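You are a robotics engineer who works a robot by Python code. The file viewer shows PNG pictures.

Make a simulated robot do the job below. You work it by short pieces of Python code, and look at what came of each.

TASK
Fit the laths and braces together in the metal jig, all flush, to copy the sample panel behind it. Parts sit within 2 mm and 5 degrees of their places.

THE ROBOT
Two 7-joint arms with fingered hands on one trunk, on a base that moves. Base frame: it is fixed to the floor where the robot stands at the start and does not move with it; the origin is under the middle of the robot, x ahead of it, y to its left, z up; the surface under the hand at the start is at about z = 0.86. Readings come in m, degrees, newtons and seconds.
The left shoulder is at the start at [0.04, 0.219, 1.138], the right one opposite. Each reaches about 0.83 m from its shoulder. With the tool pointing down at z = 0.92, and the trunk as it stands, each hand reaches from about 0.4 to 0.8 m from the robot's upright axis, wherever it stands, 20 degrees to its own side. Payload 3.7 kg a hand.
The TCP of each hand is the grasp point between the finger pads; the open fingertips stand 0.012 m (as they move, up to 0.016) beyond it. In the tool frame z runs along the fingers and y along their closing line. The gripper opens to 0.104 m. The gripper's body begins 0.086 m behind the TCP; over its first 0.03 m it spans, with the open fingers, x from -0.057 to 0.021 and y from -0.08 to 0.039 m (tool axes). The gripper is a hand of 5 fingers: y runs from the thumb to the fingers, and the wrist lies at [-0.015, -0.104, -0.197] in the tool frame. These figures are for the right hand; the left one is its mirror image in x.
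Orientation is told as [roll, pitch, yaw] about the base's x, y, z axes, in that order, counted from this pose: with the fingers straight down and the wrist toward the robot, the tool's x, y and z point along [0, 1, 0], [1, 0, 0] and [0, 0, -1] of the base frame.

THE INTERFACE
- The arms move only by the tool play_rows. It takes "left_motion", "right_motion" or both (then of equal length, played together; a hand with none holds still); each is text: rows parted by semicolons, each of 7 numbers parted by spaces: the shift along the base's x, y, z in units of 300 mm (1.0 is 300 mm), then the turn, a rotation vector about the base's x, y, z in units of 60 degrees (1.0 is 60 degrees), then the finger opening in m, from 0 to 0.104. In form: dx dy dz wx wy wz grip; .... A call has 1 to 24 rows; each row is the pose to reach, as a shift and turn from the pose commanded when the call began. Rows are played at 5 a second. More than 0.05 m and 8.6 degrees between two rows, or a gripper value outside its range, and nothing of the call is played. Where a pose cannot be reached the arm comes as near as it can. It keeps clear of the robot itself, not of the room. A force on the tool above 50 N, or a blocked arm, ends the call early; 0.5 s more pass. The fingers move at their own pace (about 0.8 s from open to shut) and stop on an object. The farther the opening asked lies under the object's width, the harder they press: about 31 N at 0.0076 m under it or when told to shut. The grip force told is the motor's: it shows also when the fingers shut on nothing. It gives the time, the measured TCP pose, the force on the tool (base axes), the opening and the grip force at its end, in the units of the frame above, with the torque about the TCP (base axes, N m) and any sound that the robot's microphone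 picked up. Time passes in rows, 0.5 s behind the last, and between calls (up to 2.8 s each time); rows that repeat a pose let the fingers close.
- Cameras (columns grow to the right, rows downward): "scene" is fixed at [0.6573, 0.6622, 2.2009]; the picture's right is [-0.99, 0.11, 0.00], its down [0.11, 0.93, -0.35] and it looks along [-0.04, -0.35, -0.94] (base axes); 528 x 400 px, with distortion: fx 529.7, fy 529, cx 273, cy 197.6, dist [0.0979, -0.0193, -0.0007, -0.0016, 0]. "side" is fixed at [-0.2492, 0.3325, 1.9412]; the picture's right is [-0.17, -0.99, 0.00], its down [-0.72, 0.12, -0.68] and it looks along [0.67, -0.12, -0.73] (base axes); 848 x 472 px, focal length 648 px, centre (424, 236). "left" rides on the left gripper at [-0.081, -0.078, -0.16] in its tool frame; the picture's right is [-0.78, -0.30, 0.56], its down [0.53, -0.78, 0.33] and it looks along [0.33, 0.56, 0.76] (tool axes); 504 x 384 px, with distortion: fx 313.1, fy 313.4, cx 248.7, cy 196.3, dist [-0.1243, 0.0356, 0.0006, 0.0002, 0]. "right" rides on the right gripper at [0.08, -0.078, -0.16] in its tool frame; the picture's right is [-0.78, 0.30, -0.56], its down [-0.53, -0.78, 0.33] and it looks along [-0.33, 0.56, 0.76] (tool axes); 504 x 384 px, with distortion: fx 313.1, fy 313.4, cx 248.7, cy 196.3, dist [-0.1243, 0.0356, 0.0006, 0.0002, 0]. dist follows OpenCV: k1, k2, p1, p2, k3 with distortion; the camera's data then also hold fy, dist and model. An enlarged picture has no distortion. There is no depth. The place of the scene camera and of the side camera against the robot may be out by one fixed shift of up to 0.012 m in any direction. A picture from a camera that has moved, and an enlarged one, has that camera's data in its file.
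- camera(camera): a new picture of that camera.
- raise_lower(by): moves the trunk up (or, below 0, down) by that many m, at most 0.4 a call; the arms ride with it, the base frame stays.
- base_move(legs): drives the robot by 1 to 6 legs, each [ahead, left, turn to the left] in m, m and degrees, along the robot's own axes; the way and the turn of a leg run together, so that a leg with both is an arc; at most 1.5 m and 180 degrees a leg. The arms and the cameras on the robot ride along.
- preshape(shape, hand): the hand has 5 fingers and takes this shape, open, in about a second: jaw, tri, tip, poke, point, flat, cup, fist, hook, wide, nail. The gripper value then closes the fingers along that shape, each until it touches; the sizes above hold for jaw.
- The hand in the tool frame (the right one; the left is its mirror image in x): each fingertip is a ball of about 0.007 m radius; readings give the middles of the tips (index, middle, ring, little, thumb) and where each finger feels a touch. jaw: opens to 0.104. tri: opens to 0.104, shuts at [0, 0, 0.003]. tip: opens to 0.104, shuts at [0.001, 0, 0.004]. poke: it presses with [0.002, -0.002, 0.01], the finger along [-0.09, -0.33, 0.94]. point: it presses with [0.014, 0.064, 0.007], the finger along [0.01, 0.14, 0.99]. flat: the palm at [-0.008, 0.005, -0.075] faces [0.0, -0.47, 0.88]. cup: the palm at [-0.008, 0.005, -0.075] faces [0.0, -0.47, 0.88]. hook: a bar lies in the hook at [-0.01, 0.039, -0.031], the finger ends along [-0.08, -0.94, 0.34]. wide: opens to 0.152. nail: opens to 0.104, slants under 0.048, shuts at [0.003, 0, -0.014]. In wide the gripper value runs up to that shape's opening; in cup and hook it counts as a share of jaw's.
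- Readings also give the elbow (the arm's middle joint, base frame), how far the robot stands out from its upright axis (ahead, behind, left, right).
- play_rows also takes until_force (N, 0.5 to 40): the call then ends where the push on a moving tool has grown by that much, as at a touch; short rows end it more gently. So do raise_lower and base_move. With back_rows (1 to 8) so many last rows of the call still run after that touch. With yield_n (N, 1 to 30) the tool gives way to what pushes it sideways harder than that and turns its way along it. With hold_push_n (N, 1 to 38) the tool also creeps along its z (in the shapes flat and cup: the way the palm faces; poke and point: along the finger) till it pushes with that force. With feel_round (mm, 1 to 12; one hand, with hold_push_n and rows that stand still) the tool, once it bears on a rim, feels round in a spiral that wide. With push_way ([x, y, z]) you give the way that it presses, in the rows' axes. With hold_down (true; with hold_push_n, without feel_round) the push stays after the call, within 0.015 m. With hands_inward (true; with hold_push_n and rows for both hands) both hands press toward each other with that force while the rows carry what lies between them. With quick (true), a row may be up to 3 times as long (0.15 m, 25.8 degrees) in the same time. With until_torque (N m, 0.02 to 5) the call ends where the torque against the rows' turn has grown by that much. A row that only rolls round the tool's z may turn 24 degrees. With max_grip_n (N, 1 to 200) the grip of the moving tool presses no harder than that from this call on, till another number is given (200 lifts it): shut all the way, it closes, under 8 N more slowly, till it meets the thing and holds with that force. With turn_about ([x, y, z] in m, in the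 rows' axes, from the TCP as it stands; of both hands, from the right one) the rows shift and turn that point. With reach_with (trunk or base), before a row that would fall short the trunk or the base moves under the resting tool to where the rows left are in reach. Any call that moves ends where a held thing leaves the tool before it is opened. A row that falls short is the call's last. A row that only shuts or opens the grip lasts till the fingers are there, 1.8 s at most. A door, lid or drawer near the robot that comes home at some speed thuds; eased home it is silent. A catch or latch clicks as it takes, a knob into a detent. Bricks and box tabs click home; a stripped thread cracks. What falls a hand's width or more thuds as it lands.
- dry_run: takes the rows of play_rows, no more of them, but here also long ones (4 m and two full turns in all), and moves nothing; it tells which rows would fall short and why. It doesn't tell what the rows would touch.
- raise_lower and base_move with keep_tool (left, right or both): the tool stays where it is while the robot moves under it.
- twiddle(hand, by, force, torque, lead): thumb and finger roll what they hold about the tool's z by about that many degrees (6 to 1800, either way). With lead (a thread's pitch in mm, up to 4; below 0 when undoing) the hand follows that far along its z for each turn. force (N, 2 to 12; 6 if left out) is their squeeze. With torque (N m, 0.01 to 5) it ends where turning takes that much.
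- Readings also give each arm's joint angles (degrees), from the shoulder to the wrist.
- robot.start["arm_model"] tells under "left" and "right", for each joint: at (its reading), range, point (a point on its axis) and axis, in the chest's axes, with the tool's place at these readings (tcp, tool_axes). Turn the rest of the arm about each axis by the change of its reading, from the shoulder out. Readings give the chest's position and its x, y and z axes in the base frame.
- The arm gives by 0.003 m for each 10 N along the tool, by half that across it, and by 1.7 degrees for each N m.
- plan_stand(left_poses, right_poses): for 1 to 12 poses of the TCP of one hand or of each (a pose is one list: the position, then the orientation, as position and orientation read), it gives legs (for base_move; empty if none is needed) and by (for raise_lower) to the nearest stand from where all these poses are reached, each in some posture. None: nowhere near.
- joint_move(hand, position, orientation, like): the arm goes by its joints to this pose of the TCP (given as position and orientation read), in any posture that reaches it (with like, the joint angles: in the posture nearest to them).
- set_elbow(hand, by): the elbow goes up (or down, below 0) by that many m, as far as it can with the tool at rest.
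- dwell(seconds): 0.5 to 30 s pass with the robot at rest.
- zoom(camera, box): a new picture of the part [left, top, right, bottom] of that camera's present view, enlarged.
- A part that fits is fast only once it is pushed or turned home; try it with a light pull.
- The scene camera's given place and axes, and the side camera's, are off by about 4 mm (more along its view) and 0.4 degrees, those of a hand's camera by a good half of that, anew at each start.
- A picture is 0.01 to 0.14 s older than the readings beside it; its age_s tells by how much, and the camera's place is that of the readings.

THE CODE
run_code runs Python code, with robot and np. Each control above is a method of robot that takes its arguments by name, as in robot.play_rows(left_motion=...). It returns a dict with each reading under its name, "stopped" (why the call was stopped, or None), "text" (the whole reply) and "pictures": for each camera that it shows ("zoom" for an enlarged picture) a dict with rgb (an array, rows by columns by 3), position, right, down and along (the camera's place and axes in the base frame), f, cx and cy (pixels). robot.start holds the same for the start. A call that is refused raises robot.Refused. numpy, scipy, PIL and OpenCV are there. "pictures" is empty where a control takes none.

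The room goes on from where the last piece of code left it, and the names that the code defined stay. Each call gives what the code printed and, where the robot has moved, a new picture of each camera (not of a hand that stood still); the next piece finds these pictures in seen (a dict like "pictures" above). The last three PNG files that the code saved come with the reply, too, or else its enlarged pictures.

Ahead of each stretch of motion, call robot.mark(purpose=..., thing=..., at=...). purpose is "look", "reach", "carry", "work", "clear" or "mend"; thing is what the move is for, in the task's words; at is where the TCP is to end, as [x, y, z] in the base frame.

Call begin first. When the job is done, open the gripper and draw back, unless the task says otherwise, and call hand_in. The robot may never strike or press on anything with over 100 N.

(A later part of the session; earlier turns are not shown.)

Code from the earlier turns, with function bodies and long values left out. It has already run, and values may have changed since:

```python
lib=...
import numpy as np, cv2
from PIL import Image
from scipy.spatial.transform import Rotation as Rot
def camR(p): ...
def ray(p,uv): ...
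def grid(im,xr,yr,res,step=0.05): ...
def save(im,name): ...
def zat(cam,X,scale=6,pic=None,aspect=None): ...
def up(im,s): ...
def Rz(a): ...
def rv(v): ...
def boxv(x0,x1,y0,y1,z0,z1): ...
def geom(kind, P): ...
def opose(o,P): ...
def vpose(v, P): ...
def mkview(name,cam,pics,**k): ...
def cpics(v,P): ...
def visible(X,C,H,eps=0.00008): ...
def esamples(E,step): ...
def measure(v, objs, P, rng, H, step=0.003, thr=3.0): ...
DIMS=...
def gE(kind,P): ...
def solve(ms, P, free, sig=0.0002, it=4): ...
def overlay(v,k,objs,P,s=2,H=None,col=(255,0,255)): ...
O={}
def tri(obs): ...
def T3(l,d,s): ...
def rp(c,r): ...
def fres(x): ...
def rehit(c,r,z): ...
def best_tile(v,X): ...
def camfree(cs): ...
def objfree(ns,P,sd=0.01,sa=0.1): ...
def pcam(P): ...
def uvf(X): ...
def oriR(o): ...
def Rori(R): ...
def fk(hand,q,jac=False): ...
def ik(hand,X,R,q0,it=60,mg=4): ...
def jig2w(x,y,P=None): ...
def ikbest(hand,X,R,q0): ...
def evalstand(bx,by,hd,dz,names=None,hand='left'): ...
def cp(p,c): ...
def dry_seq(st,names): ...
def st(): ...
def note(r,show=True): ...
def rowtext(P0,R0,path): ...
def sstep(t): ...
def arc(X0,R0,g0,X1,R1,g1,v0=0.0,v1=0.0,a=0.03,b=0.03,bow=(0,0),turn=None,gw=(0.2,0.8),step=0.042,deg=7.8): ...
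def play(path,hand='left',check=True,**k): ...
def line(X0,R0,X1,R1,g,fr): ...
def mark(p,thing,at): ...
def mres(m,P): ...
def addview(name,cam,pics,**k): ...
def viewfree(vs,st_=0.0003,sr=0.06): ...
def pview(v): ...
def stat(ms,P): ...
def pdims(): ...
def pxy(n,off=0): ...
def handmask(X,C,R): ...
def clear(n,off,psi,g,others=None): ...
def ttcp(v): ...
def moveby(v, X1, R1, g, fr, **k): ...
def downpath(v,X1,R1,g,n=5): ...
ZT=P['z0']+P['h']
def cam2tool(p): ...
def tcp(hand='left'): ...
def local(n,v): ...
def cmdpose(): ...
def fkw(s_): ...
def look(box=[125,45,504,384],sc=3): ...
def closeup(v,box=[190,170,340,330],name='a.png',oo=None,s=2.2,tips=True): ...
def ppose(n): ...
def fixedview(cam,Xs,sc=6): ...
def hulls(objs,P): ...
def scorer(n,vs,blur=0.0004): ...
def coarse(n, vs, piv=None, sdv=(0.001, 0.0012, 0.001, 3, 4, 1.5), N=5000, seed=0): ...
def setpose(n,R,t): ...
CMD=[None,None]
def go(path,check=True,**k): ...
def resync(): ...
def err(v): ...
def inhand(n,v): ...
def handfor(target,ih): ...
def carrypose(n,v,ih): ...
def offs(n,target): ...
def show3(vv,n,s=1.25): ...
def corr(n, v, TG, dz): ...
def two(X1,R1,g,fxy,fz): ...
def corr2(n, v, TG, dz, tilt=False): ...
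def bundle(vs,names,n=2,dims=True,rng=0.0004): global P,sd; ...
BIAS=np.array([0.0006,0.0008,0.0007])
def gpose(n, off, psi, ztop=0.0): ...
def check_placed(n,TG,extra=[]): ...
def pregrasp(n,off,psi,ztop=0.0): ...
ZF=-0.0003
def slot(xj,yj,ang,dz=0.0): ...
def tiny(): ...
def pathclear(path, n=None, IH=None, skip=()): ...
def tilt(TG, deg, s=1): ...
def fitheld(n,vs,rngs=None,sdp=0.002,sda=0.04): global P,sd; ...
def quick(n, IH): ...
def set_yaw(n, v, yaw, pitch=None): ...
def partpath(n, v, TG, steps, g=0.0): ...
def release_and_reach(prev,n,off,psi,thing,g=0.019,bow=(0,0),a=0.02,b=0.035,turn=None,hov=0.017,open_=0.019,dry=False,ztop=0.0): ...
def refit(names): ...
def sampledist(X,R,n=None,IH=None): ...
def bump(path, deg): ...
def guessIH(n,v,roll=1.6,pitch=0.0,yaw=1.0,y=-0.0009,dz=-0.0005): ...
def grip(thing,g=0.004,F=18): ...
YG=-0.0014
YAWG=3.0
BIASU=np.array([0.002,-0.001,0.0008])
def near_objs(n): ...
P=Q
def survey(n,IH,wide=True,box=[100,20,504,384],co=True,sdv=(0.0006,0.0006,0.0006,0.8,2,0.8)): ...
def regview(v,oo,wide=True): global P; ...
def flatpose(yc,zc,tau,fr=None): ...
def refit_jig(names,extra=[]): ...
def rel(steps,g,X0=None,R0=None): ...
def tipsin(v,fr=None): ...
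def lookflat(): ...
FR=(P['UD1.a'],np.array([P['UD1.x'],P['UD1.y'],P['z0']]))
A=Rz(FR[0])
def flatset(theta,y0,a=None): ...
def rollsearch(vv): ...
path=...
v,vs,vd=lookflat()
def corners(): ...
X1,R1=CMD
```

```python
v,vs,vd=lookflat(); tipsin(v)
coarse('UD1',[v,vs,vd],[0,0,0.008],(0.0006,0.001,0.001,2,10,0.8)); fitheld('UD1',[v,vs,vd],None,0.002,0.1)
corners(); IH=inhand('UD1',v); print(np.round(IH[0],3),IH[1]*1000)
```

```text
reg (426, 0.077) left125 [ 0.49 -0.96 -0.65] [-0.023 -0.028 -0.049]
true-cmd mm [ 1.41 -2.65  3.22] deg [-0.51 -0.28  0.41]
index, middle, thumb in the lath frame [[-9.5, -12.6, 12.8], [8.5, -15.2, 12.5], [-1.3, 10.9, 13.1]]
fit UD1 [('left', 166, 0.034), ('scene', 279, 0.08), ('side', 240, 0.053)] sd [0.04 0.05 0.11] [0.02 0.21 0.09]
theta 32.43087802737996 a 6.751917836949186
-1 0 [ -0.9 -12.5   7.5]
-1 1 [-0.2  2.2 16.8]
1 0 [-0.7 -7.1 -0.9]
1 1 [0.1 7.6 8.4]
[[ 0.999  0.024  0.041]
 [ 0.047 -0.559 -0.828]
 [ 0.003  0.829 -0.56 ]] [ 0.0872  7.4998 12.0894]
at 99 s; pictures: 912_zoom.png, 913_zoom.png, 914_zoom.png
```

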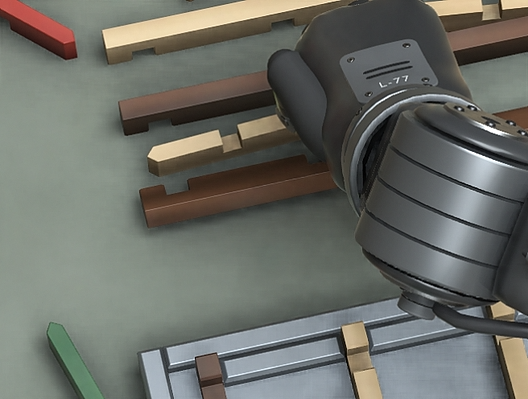

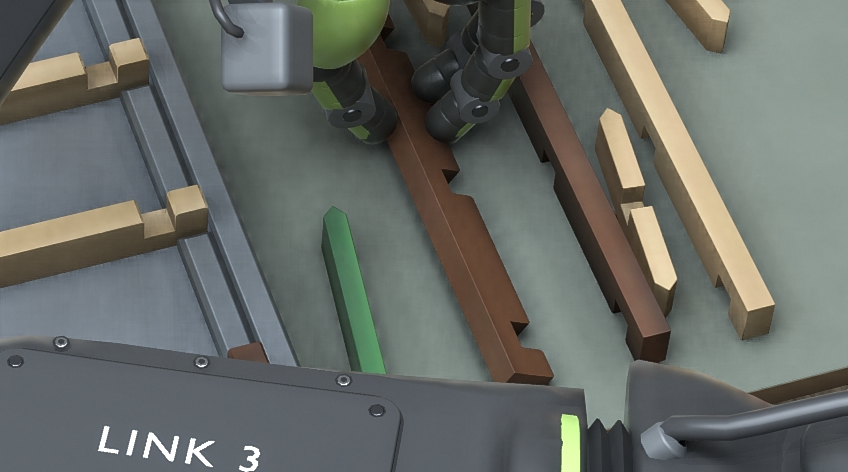

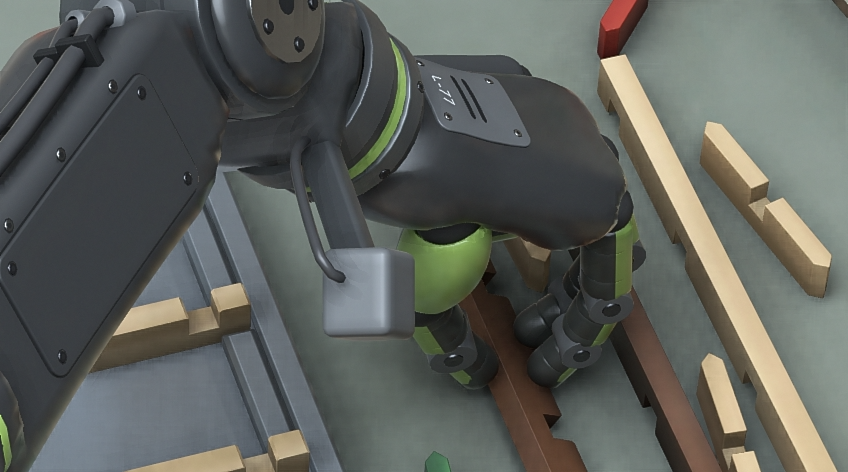

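```python
z1=robot.zoom(camera='left',box=[170,130,310,310])['pictures']['zoom']
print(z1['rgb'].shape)
Image.fromarray(z1['rgb']).resize((z1['rgb'].shape[1]*2,z1['rgb'].shape[0]*2),Image.LANCZOS).save('a.png')
pd=cpics(vd,P); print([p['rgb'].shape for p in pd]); 
Image.fromarray(pd[1]['rgb'][200:420,380:680]).resize((1200,880),Image.LANCZOS).save('b.png')
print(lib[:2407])
```

```text
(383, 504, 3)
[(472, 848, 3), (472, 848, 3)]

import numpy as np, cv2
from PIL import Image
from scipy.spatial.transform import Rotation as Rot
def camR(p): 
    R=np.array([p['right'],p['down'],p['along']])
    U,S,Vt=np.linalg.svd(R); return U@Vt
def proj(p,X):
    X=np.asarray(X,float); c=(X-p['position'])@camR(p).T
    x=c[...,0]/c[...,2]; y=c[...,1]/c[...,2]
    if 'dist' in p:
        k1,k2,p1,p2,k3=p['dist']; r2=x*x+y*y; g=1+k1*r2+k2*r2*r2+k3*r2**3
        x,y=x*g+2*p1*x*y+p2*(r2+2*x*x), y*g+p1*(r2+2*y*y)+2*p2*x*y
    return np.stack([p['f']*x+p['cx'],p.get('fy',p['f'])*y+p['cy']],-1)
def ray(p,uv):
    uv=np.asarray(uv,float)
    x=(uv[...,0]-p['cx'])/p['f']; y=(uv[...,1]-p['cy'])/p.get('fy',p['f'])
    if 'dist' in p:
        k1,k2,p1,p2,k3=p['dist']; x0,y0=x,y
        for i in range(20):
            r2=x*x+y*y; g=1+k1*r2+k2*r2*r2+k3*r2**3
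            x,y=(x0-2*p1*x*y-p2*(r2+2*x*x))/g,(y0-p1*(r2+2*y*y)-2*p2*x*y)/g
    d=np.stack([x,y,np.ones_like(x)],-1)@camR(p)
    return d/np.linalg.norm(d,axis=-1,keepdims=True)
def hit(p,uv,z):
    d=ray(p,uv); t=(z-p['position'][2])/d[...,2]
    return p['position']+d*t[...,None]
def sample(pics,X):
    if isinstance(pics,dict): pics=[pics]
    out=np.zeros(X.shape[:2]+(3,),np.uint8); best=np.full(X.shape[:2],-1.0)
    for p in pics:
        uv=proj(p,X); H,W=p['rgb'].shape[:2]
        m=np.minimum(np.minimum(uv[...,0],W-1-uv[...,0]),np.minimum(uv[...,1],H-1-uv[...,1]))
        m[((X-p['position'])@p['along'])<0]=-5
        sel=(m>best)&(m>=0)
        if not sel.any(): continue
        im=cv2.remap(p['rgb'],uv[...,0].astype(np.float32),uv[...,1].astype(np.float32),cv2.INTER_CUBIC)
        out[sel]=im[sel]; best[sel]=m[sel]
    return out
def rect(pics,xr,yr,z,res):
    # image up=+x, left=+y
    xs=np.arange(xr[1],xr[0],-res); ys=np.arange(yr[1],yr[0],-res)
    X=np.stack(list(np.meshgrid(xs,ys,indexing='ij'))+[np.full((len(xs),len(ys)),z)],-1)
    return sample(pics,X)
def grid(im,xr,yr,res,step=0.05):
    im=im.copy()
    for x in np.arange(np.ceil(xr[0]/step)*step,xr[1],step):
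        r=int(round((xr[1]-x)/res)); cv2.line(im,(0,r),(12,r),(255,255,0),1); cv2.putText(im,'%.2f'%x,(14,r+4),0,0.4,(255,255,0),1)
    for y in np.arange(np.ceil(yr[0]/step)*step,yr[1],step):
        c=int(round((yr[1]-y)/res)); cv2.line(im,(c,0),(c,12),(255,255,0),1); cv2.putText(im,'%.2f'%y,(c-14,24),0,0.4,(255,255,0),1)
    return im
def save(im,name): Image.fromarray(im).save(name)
at 99 s; pictures: a.png, b.png
```

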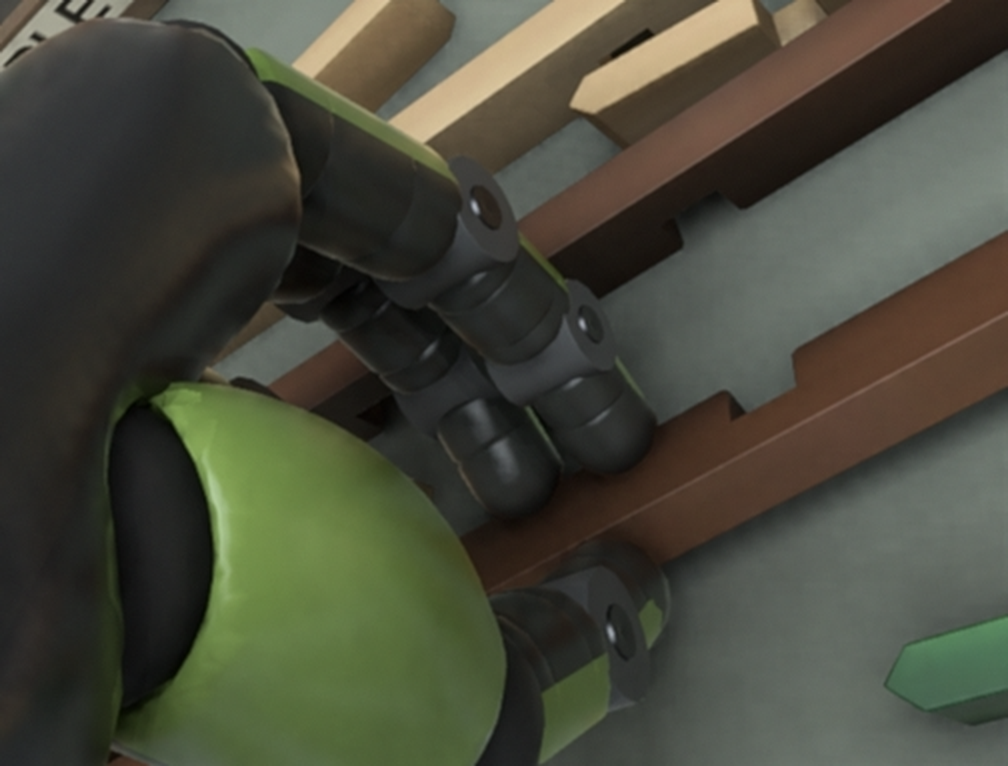

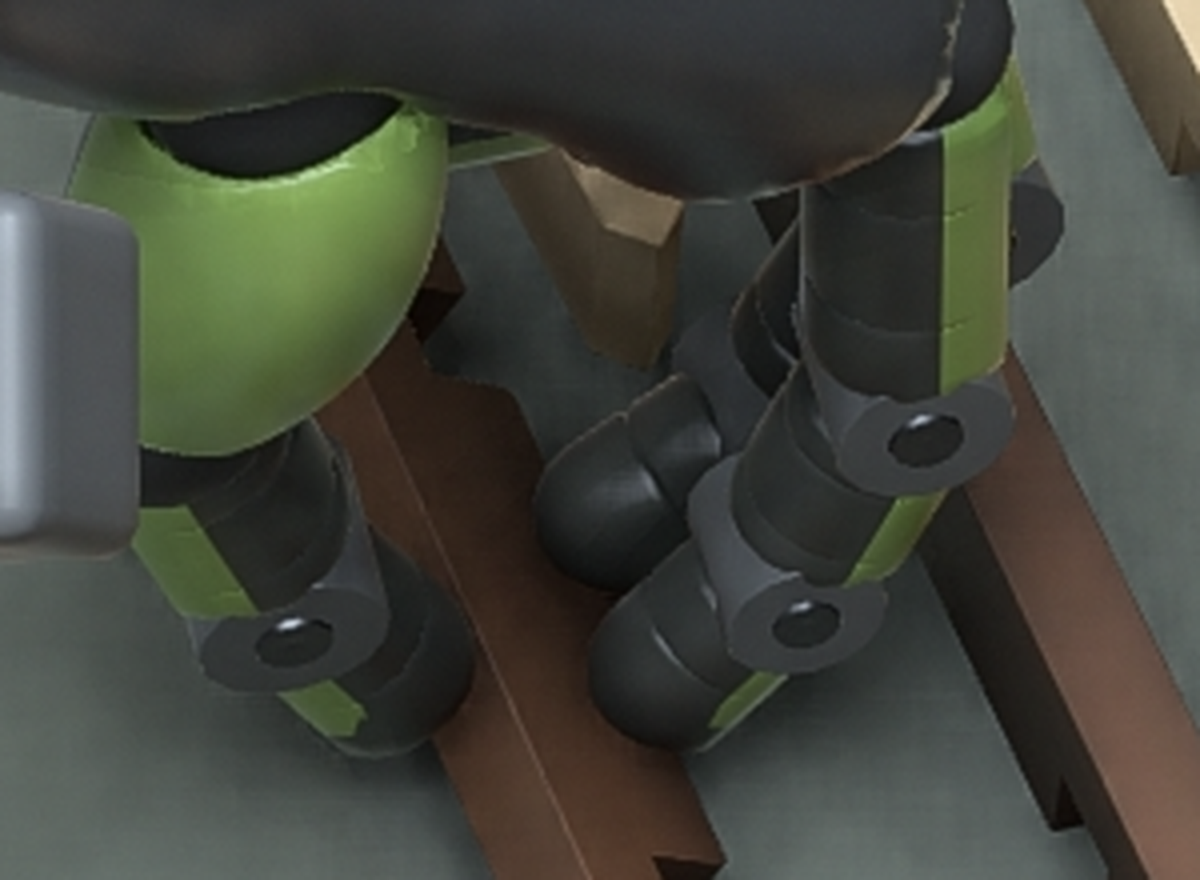

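```python
pl=dict(z1); p0_=cpics(v,P)[0]
print(np.round(camR(pl)@camR(p0_).T,4), (pl['position']-p0_['position'])*1000)
for k_ in('position','right','down','along'): pl[k_]=p0_[k_]
def tri2(a,b):
    C1,d1=np.array(pl['position']),ray(pl,(np.array(a)+0.5)/2-0.5); C2,d2=np.array(pd[1]['position']),ray(pd[1],(np.array(b)+0.5)/4-0.5+[380,200])
    s,*_=np.linalg.lstsq(np.column_stack([d1,-d2]),C2-C1,rcond=None); return (C1+s[0]*d1+C2+s[1]*d2)/2,np.linalg.norm(C1+s[0]*d1-C2-s[1]*d2)
X,R=ttcp(v); J={}
for n_,a_,b_ in[('iDIP',(590,324),(806,623)),('iPIP',(485,207),(926,440)),('tIP',(621,633),(295,641)),('itip',(606,425),(660,682)),('mtip',(510,470),(608,522)),('ttip',(612,595),(395,675))]:
    p_,e_=tri2(a_,b_); J[n_]=p_; print(n_,'FR',np.round(A.T@(p_-FR[1])*1000,1),'tool',np.round(R.T@(p_-X)*1000,1),round(e_*1000,1))
d_=ray(pd[1],(np.array([985,232])+0.5)/4-0.5+[380,200]); C_=np.array(pd[1]['position'])
for xt in(0.0,0.003):
    s_=(xt-(C_-X)@R[:,0])/(d_@R[:,0]); p_=C_+s_*d_; print('mPIP',np.round(A.T@(p_-FR[1])*1000,1),np.round(R.T@(p_-X)*1000,1))
for n_ in('UD2','W1','G4','W2'):
    Rp,tp=opose(O[n_],P); L_=(P['L'] if n_[0]=='U' else P['bL'])/2
    print(n_,[np.round(A.T@(tp+Rp@[s*L_,0,0]-FR[1])*1000,1) for s in(-1,0,1)])
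print('jig edge',[np.round(A.T@(np.array([*jig2w(s,-0.135),P['z0']])-FR[1])*1000,1) for s in(-0.12,0,0.12)], {k:round(P[k],4) for k in DIMS[O['jig']['kind']]})
```

```text
[[ 1.     -0.0029  0.004 ]
 [ 0.0029  1.     -0.0001]
 [-0.004   0.0001  1.    ]] [-2.6478  2.2004  1.4287]
iDIP FR [-20.  -20.3  27.4] tool [-19.   18.7 -11.7] 0.1
iPIP FR [-22.1 -28.4  51.4] tool [-21.1  27.6 -35.5] 0.2
tIP FR [-11.   23.6  32.6] tool [-10.2 -25.  -18.2] 0.4
itip FR [-11.9 -11.5  14.6] tool [-11.    9.6   0.8] 1.9
mtip FR [  5.2 -13.7  15.4] tool [ 6.2 11.7  0.1] 1.7
ttip FR [0.7 7.9 7.3] tool [  1.6 -10.1   7.6] 0.0
mPIP [ -1.1 -43.5  48.6] [ -0.   42.5 -32.3]
mPIP [  1.9 -45.2  44.5] [  3.   44.  -28.1]
UD2 [array([-118.1,  -41.6,    0. ]), array([ -2.4, -47.9,   0. ]), array([113.4, -54.1,   0. ])]
W1 [array([ 29.8, -28.8,   0. ]), array([ 68.7, -28.7,   0. ]), array([107.6, -28.7,   0. ])]
G4 [array([-110.2,   53.6,    0. ]), array([-72. ,  46.4,   0. ]), array([-33.8,  39.2,   0. ])]
W2 [array([-103.4,  -53. ,    0. ]), array([-65. , -59.5,   0. ]), array([-26.7, -66. ,   0. ])]
jig edge [array([-111.4,   67.3,    0. ]), array([ 8.4, 60.9,  0. ]), array([128.2,  54.5,   0. ])] {'ji': np.float64(0.1166), 'jo': np.float64(0.1278), 'jh': np.float64(0.0059), 'jc': np.float64(0.0014), 'ki': np.float64(0.1046), 'kl': np.float64(0.055), 'kc': np.float64(0.002), 'kh': np.float64(0.0059), 'p': np.float64(0.066), 'jt': np.float64(0.0122)}
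at 99 s; pictures: none, as the robot has not moved
```

```python
def rollpath(piv,dy,dth,dz,g,fr,dyaw=0):
    X0,R0=CMD; out=[]
    for fy,fa in fr:
        Q=Rz(np.radians(dyaw*fy))@A@rv([np.radians(dth*fa),0,0])@A.T
        out.append((piv+Q@(X0-piv)+A@[0,dy*fy/1000,dz*fa/1000],Q@R0,g))
    return out
X,R=ttcp(v); Rp,tp=opose(O['UD1'],P); piv=tp+Rp@[0,P['w']/2,0]; pivc=piv+CMD[0]-X
fr=[(sstep(t_),sstep(t_)) for t_ in np.linspace(0,1,8)[1:]]
path=rollpath(pivc,17,16,0,0.0158,fr+[(1,1)],dyaw=2)
mark('mend','dark lath lying on its side',path[-1][0])
go(path)
print(np.array(st()['left_fingertips'])*1000)
```

```text
t 101.6 stop None pos [0.5455, 0.0989, 0.8902] [-0.2, 14.5, -78.8] F [0.4, -1.4, 5.4] w 0.0127 grip 0.5 q [69.7, 81.1, -72.3, 111.4, 100.0, -71.0, -38.2] chest [0.0994, -0.1557, 1.1311]
   | left_touch: [[-0.0075, 0.0089, 0.0083], [0.009, 0.0097, 0.0082], -, -, [0.0007, -0.0101, 0.0071]]
[[ -7.6  10.6   4.6]
 [  9.   14.7   3.9]
 [ 25.7  -7.6 -57.4]
 [ 36.2  -8.5 -64.2]
 [ -0.6 -15.6   3.2]]
at 102 s; pictures: scene, left, side
```

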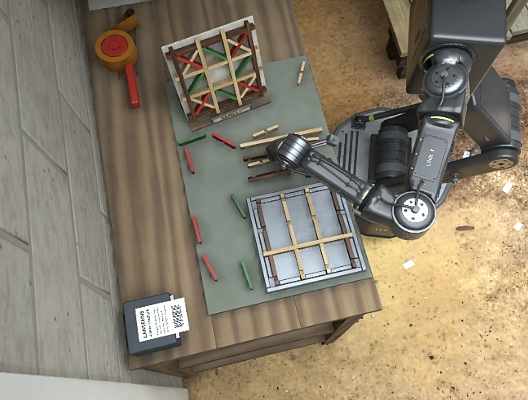

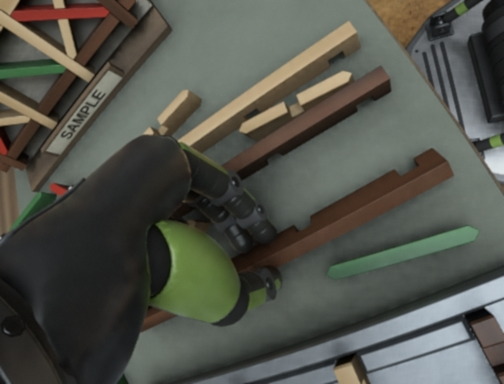

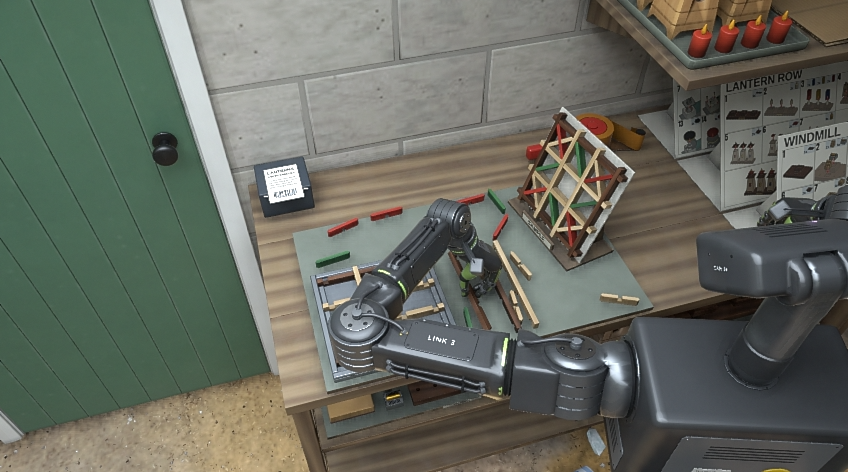

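```python
IH0=IH
v,vs,vd=lookflat(); tipsin(v); carrypose('UD1',v,IH0); corners()
coarse('UD1',[v,vs,vd],[0,0,0.008],(0.001,0.0015,0.0015,2.5,12,0.6)); fitheld('UD1',[v,vs,vd],None,0.002,0.1)
corners(); IH=inhand('UD1',v); print(np.round(IH[0],3),IH[1]*1000)
```

```text
reg (581, 0.082) left128 [ 0.86 -0.75 -0.64] [-0.019  0.026  0.118]
true-cmd mm [ 1.96 -3.4   3.24] deg [-0.36 -0.15  0.25]
index, middle, thumb in the lath frame [[-7.9, 1.4, 9.2], [8.8, -2.2, 8.8], [-1.6, 26.6, 17.1]]
theta 48.54236505849858 a 9.167526659855161
-1 0 [-0.3  1.6  5.7]
-1 1 [ 0.1 13.2 18.7]
1 0 [-0.3  9.1 -0.9]
1 1 [ 0.1 20.6 12.2]
fit UD1 [('left', 167, 0.036), ('scene', 253, 0.084), ('side', 235, 0.043)] sd [0.04 0.05 0.11] [0.02 0.18 0.08]
theta 45.81987462435463 a 8.399208755450665
-1 0 [-0.2  3.2  6.1]
-1 1 [ 0.1 15.3 18.6]
1 0 [-0.1 10.3 -0.8]
1 1 [ 0.2 22.5 11.7]
[[ 0.999  0.04   0.033]
 [ 0.049 -0.519 -0.854]
 [-0.017  0.854 -0.52 ]] [ 0.3198  6.0842 12.1611]
at 102 s; pictures: 930_zoom.png, 931_zoom.png, 932_zoom.png
```

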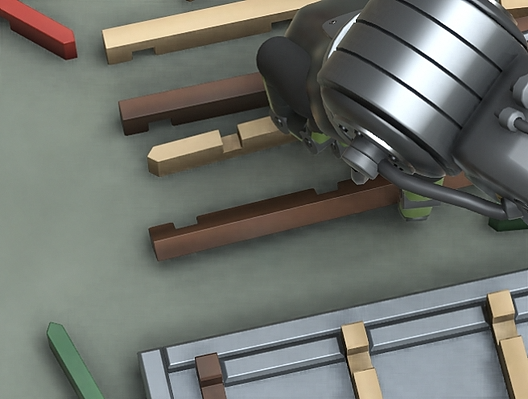

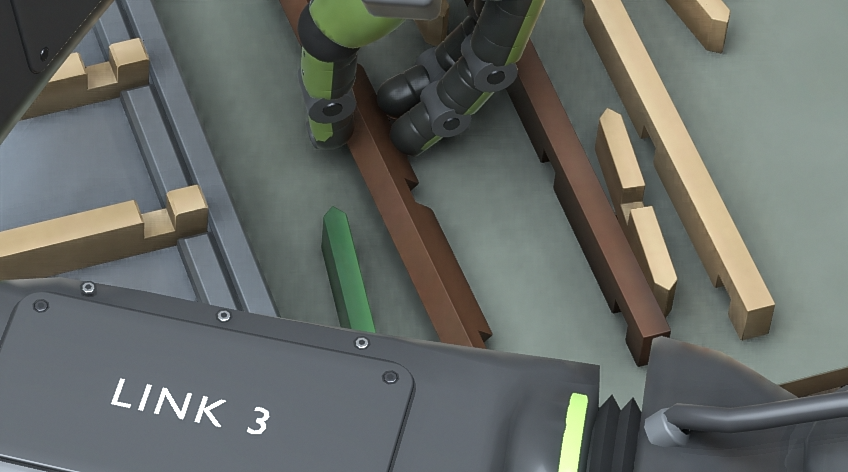

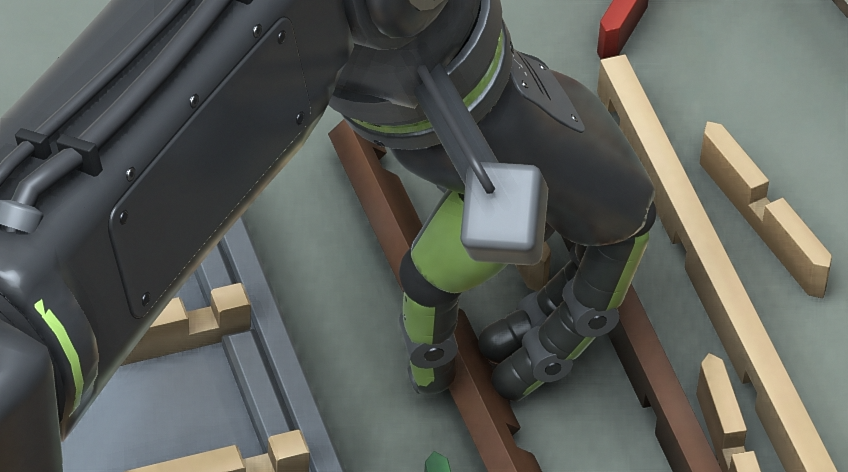

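```python
mid=CMD[0]+CMD[1]@[0,-0.0025,0.0035]
fr=[(0,0)]+[(sstep(t_),sstep(t_)) for t_ in np.linspace(0,1,7)[1:]]+[(1,1)]
path=rollpath(mid,2.8,8,4.4,0.006,fr)
mark('mend','dark lath lying on its side',path[-1][0])
go(path,max_grip_n=6)
print(np.array(st()['left_fingertips'])*1000)
```

```text
t 104.4 stop None pos [0.5449, 0.1032, 0.891] [0.0, 22.7, -78.7] F [0.2, -1.1, 2.0] w 0.0122 grip 6.2 q [71.6, 77.1, -72.5, 112.1, 93.5, -78.8, -32.0] chest [0.1001, -0.1556, 1.1312]
   | left_touch: [[-0.0088, 0.0067, 0.0087], [0.0075, 0.0095, 0.0107], -, -, [0.0, -0.0081, 0.0062]]
[[ -7.8   9.5   3.6]
 [  9.3  12.6   4.7]
 [ 25.   -5.3 -63.6]
 [ 36.5  -6.8 -68.9]
 [ -0.1 -13.1   2.3]]
at 104 s; pictures: scene, left, side
```

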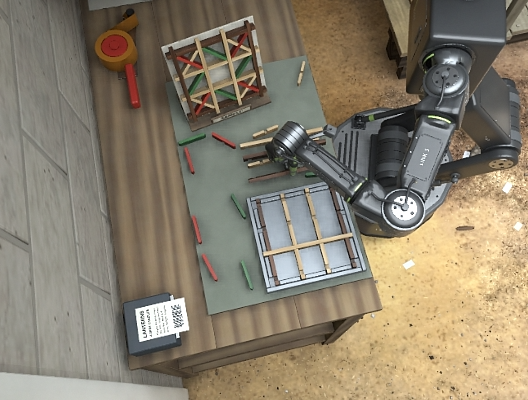

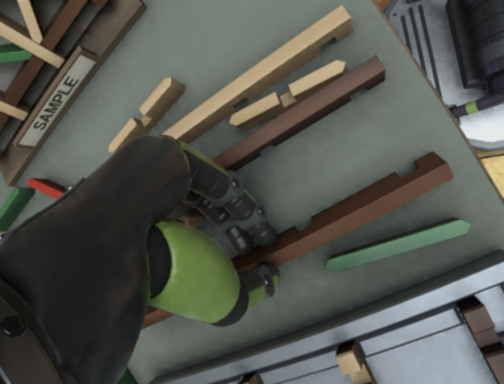

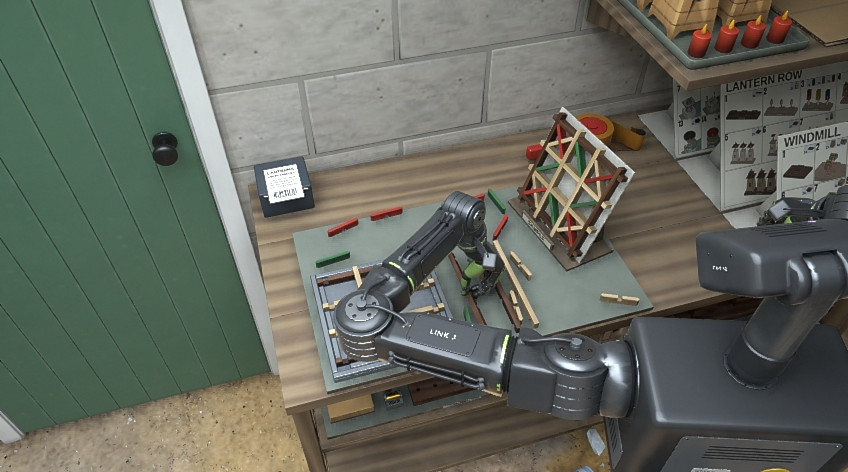

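```python
IH0=IH
v,vs,vd=lookflat(); tipsin(v)
def rollsearch2(vv,ylo,yhi,ths=range(0,91,15)):
    best=[]
    for th in ths:
        flatset(th,(ylo+yhi)/2); f=scorer('UD1',vv,0.0008); Rs=[];ts=[];par=[]
        for t2 in(th-5,th,th+5):
            for y0 in np.arange(ylo,yhi,0.0007):
                for da in np.arange(-5,5.1,0.5):
                    R=Rz(FR[0]+np.radians(da))@rv([np.radians(t2-90),0,0]); Rs.append(R); ts.append(FR[1]+A@[0,y0,0]+R@[0,-P['w']/2,0]); par.append((t2,round(y0,4),da))
        s=f(np.array(Rs),np.array(ts)); i=s.argmax(); best.append((s[i],par[i]))
    best.sort(reverse=True); print(best[:3]); t2,y0,da=best[0][1]; flatset(t2,y0,FR[0]+np.radians(da))
rollsearch2([v,vs,vd],0.005,0.028); fitheld('UD1',[v,vs,vd],None,0.002,0.1)
corners(); IH=inhand('UD1',v); print(np.round(IH[0],3),IH[1]*1000)
```

```text
reg (636, 0.062) left131 [ 0.42 -0.99  0.25] [-0.065 -0.035 -0.025]
true-cmd mm [ 1.62 -2.28  0.24] deg [-0.25 -0.08  0.17]
index, middle, thumb in the lath frame [[-8.2, 6.7, 10.4], [8.9, 4.7, 8.2], [-1.1, 27.3, 20.3]]
[(np.float64(194.4186901968895), (60, np.float64(0.0176), np.float64(-2.0))), (np.float64(170.04100249640638), (90, np.float64(0.0267), np.float64(-2.0))), (np.float64(164.4525942593093), (50, np.float64(0.0148), np.float64(-2.0)))]
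fit UD1 [('left', 168, 0.025), ('scene', 182, 0.074), ('side', 196, 0.052)] sd [0.06 0.05 0.12] [0.02 0.17 0.11]
theta 57.78602498214402 a 7.681396420955195
-1 0 [-0.2  8.5  4.8]
-1 1 [ 0.1 17.7 19.6]
1 0 [ 0.1 16.9 -0.5]
1 1 [ 0.4 26.1 14.3]
[[ 0.998  0.054  0.033]
 [ 0.058 -0.574 -0.817]
 [-0.025  0.817 -0.576]] [ 0.5329  6.1747 13.3797]
at 104 s; pictures: 947_zoom.png, 948_zoom.png, 949_zoom.png
```

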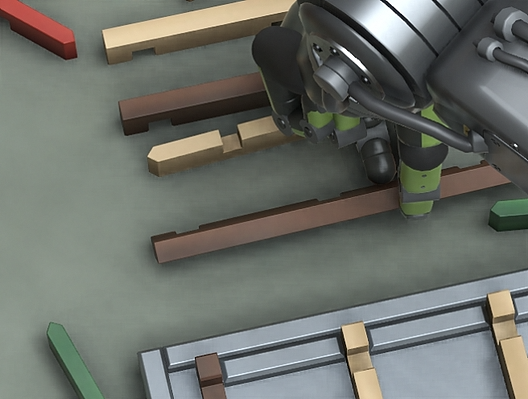

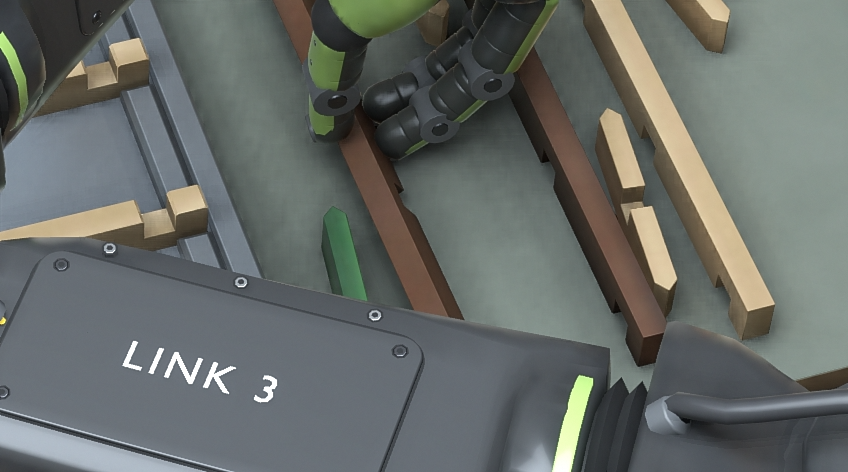

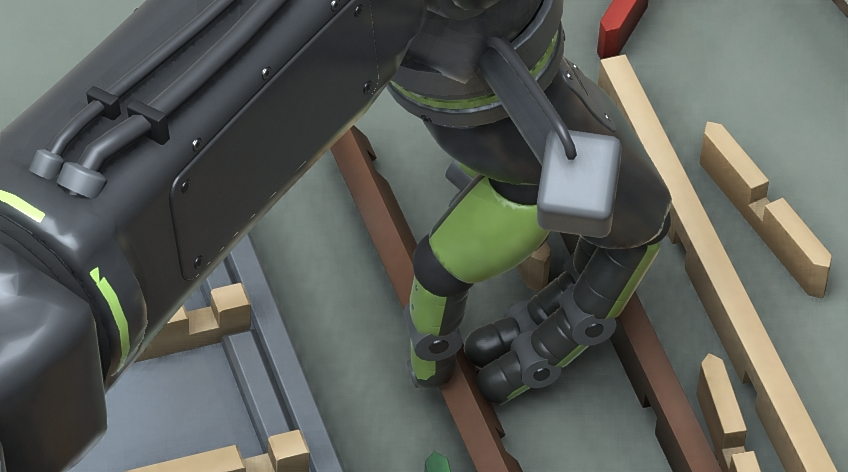

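```python
ft=CMD[0]+CMD[1]@[0,0.010,0.004]
fr=[(sstep(t_*1.15),sstep(t_)) for t_ in np.linspace(0,1,6)[1:]]+[(1,1)]
path=rollpath(ft,5.5,9,-0.2,0.006,fr,dyaw=2)
mark('mend','dark lath lying on its side',path[-1][0])
go(path)
print(np.array(st()['left_fingertips'])*1000)
```

```text
t 105.7 stop None pos [0.544, 0.1058, 0.8899] [0.4, 31.6, -76.6] F [-0.6, -0.6, 1.1] w 0.0119 grip 5.9 q [73.3, 72.4, -73.7, 112.0, 87.4, -87.1, -24.9] chest [0.1006, -0.1555, 1.1311]
   | left_touch: [[-0.0102, 0.0081, 0.0097], [0.0064, 0.01, 0.0112], -, -, [0.0004, -0.0086, 0.0058]]
[[ -7.8   9.5   3.6]
 [  9.3  12.6   4.7]
 [ 25.2  -4.3 -64.8]
 [ 36.8  -5.5 -70.3]
 [ -0.1 -13.1   2.3]]
at 106 s; pictures: scene, left, side
```

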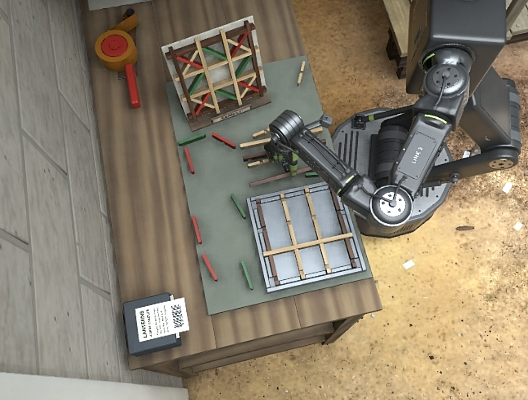

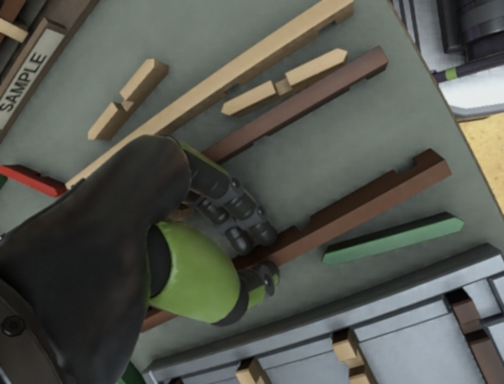

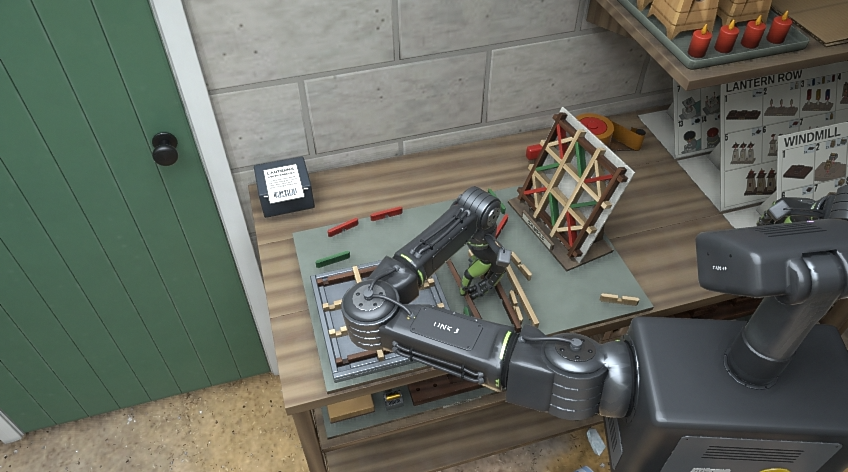

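```python
IH0=IH
v,vs,vd=lookflat(); tipsin(v); carrypose('UD1',v,IH0); corners()
coarse('UD1',[v,vs,vd],[0,0,0.008],(0.001,0.001,0.001,2,6,0.6)); fitheld('UD1',[v,vs,vd],None,0.002,0.1)
corners(); IH=inhand('UD1',v); print(np.round(IH[0],3),IH[1]*1000)
```

```text
reg (686, 0.036) left134 [ 2.4  -1.89 -0.8 ] [-0.028  0.068  0.035]
true-cmd mm [ 1.82 -1.86 -0.92] deg [-0.36 -0.17  0.1 ]
index, middle, thumb in the lath frame [[-8.0, 12.1, 9.2], [9.2, 11.1, 6.7], [-1.5, 31.1, 22.1]]
theta 66.64117292802912 a 9.692741747648226
-1 0 [-0.1 15.   4. ]
-1 1 [ 0.  21.9 20. ]
1 0 [-0.1 24.1  0. ]
1 1 [-0. 31. 16.]
fit UD1 [('left', 110, 0.055), ('scene', 213, 0.132), ('side', 173, 0.611)] sd [0.08 0.06 0.16] [0.03 0.23 0.13]
theta 67.63745164269997 a 10.690208363847978
-1 0 [-0.1 15.2  2.1]
-1 1 [-0.3 21.9 18.2]
1 0 [-0.2 24.4 -1.7]
1 1 [-0.4 31.1 14.5]
[[ 0.999  0.041  0.015]
 [ 0.036 -0.589 -0.808]
 [-0.024  0.807 -0.589]] [ 0.5012  6.841  15.0563]
at 106 s; pictures: 964_zoom.png, 965_zoom.png, 966_zoom.png
```

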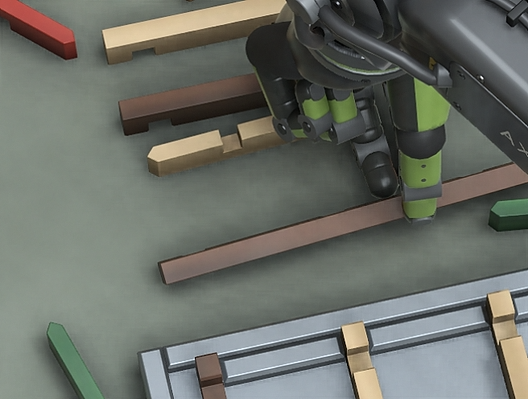

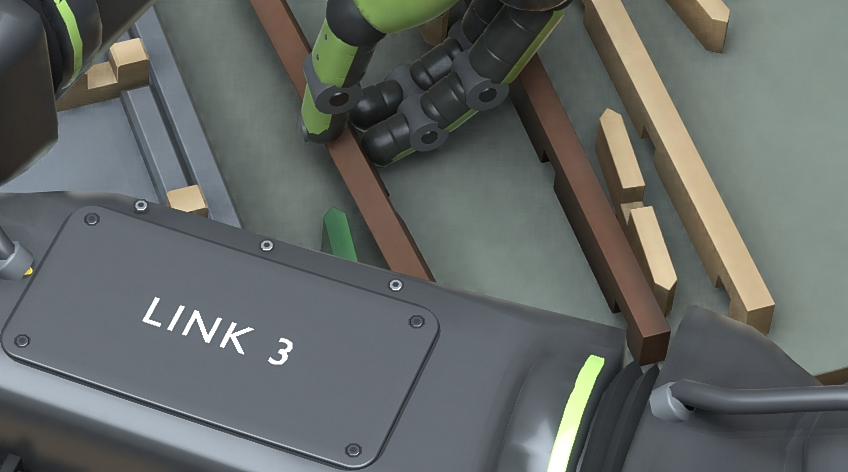

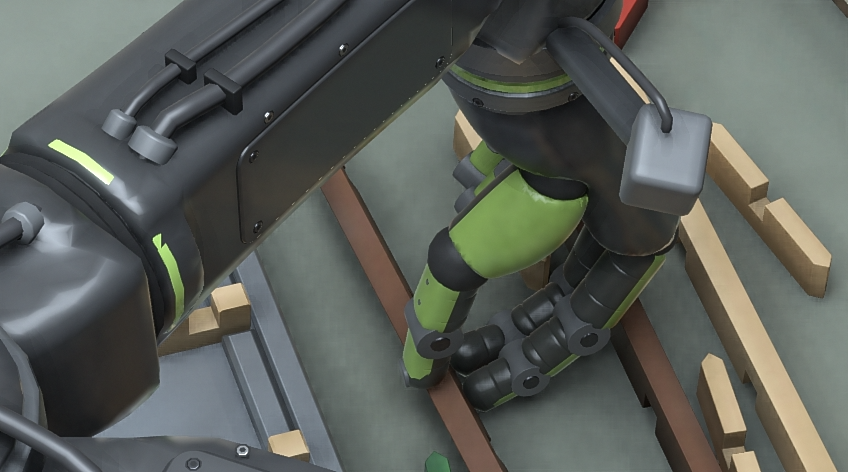

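```python
path=rel([(0,0,0.8),(0,0,2.2)],0.021)
mark('mend','dark lath lying on its side',path[-1][0])
go(path,max_grip_n=26)
print(np.array(st()['left_fingertips'])*1000)
```

```text
t 107.2 stop None pos [0.5427, 0.1075, 0.8921] [0.5, 31.6, -76.6] F [0.2, 0.7, 0.0] w 0.0216 grip 0.1 q [73.5, 72.6, -73.6, 112.1, 87.6, -87.3, -25.1] chest [0.1004, -0.1554, 1.1311]
[[ -8.7  17.2   4.4]
 [  9.1  16.9   4.2]
 [ 25.2  -5.8 -59.3]
 [ 36.5  -7.4 -65.8]
 [  0.  -17.9   2.8]]
at 107 s; pictures: scene, left, side
```

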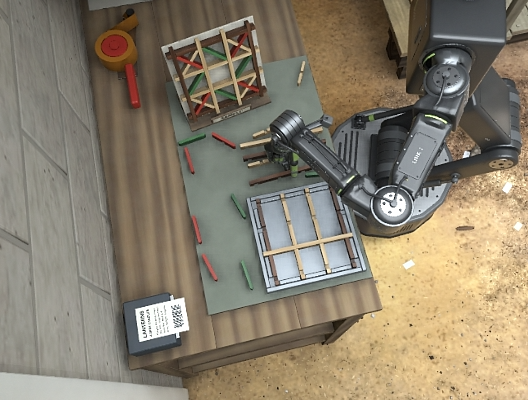

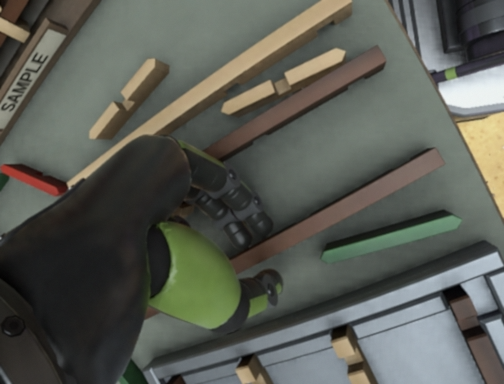

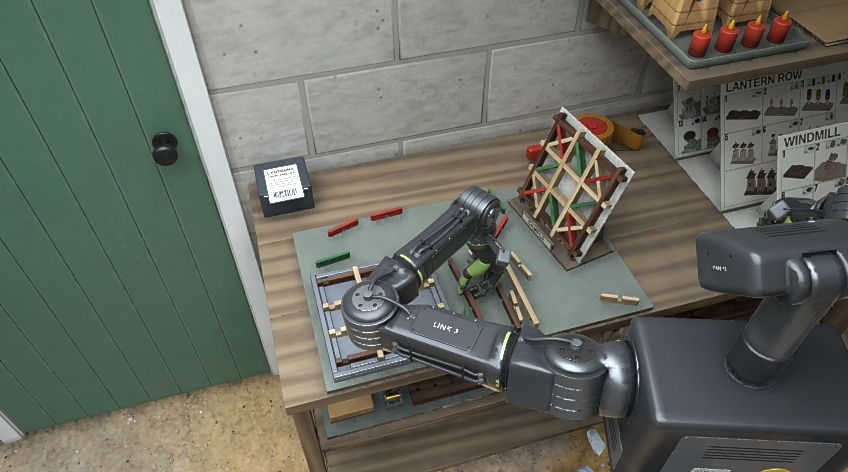

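```python
v,vs,vd=lookflat(); tipsin(v)
rollsearch2([v,vs,vd],0.010,0.034); fitheld('UD1',[v,vs,vd],None,0.002,0.1)
corners()
```

```text
reg (697, 0.035) left137 [ 1.02 -1.4   0.05] [-0.055 -0.009 -0.015]
true-cmd mm [ 1.35 -0.87 -1.09] deg [-0.36 -0.22  0.06]
index, middle, thumb in the lath frame [[-8.8, 7.0, 6.5], [8.9, 8.2, 6.9], [-2.0, 36.5, 26.3]]
[(np.float64(183.74403087954482), (90, np.float64(0.0254), np.float64(1.0))), (np.float64(182.04172344016152), (70, np.float64(0.0191), np.float64(0.5))), (np.float64(135.10955875863257), (65, np.float64(0.0177), np.float64(0.5)))]
fit UD1 [('left', 124, 0.047), ('scene', 258, 0.052), ('side', 186, 0.065)] sd [0.06 0.05 0.12] [0.03 0.17 0.1 ]
theta 89.80607145340562 a 10.212319251991842
-1 0 [-0.1 15.2 -0.2]
-1 1 [-0.  15.3 17.2]
1 0 [-0.2 25.2 -0.3]
1 1 [-0.1 25.2 17.2]
at 107 s; pictures: 981_zoom.png, 982_zoom.png, 983_zoom.png
```

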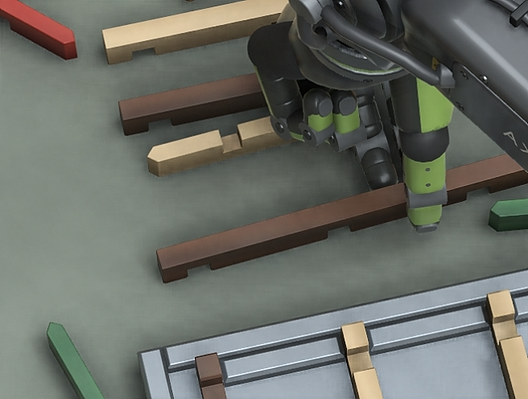

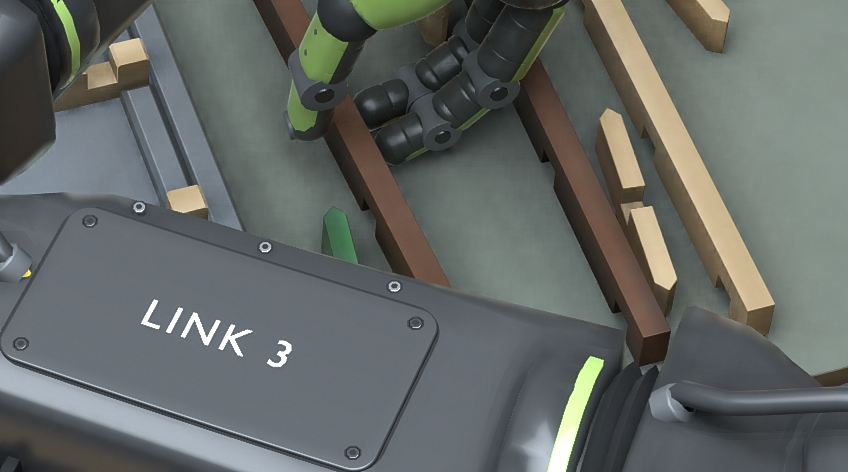

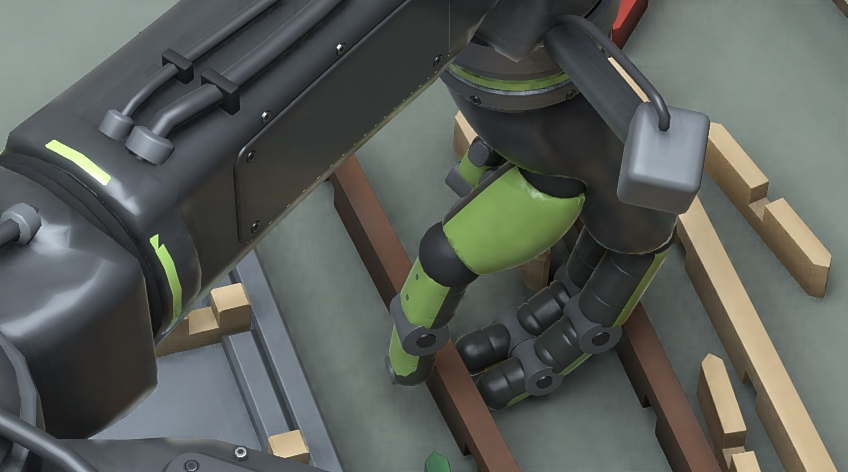

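```python
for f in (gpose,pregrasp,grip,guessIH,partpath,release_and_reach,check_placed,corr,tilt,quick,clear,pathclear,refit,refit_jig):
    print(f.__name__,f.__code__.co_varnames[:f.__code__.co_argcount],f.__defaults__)
print(BIAS,BIASU,YG,YAWG,ZT,ZF)
P['UD1.z']=0;P['UD1.rx']=0;P['UD1.ry']=0
YAWG=1.0
X1,R1=gpose('UD1',0.0,-80,*([0.0175] if gpose.__code__.co_argcount-len(gpose.__defaults__ or ())>3 else []))[:2]
print(X1,Rori(R1),A.T@(X1-FR[1])*1000, A.T@(CMD[0]-FR[1])*1000)
```

```text
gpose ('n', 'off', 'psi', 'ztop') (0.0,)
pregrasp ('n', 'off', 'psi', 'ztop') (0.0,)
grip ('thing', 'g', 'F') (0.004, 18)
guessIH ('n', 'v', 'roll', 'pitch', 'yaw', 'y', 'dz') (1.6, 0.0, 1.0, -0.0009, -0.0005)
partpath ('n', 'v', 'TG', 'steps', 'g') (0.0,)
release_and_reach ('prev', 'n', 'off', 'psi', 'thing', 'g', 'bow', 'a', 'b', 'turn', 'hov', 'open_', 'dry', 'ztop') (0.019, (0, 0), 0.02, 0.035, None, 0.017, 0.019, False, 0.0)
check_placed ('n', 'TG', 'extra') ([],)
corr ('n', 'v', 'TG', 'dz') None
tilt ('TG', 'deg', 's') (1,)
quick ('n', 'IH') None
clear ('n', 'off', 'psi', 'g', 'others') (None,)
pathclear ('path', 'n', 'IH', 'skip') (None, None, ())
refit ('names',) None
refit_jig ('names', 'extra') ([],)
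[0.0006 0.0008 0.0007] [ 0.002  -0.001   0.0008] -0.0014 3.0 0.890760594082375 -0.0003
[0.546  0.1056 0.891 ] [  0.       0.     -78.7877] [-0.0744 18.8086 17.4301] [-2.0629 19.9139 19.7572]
at 107 s; pictures: none, as the robot has not moved
```

```python
Xg,Rg=gpose('UD1',0.0,-80,0.0)[:2]; Xg=Xg+[0,0,0.0003]
X1=Xg-[0.0015,-0.0014,0.0]; R1=Rz(np.radians(-0.3))@Rg
fr=[sstep(t_) for t_ in np.linspace(0,1,8)[1:]]
path=line(CMD[0],CMD[1],X1,R1,0.021,fr)
print([round(np.degrees(Rot.from_matrix(b[1]@a[1].T).magnitude()),1) for a,b in zip(path,path[1:])])
mark('reach','dark upper lath',X1)
go(path)
```

```text
[np.float64(4.6), np.float64(6.2), np.float64(6.8), np.float64(6.2), np.float64(4.6), np.float64(1.8)]
t 109.1 stop None pos [0.545, 0.1065, 0.8911] [0.4, -0.1, -78.7] F [1.3, -0.8, -0.2] w 0.0202 grip 0.1 q [63.7, 89.4, -71.9, 109.0, 117.4, -58.2, -56.8] chest [0.1001, -0.1551, 1.1311]
at 109 s; pictures: scene, left, side
```

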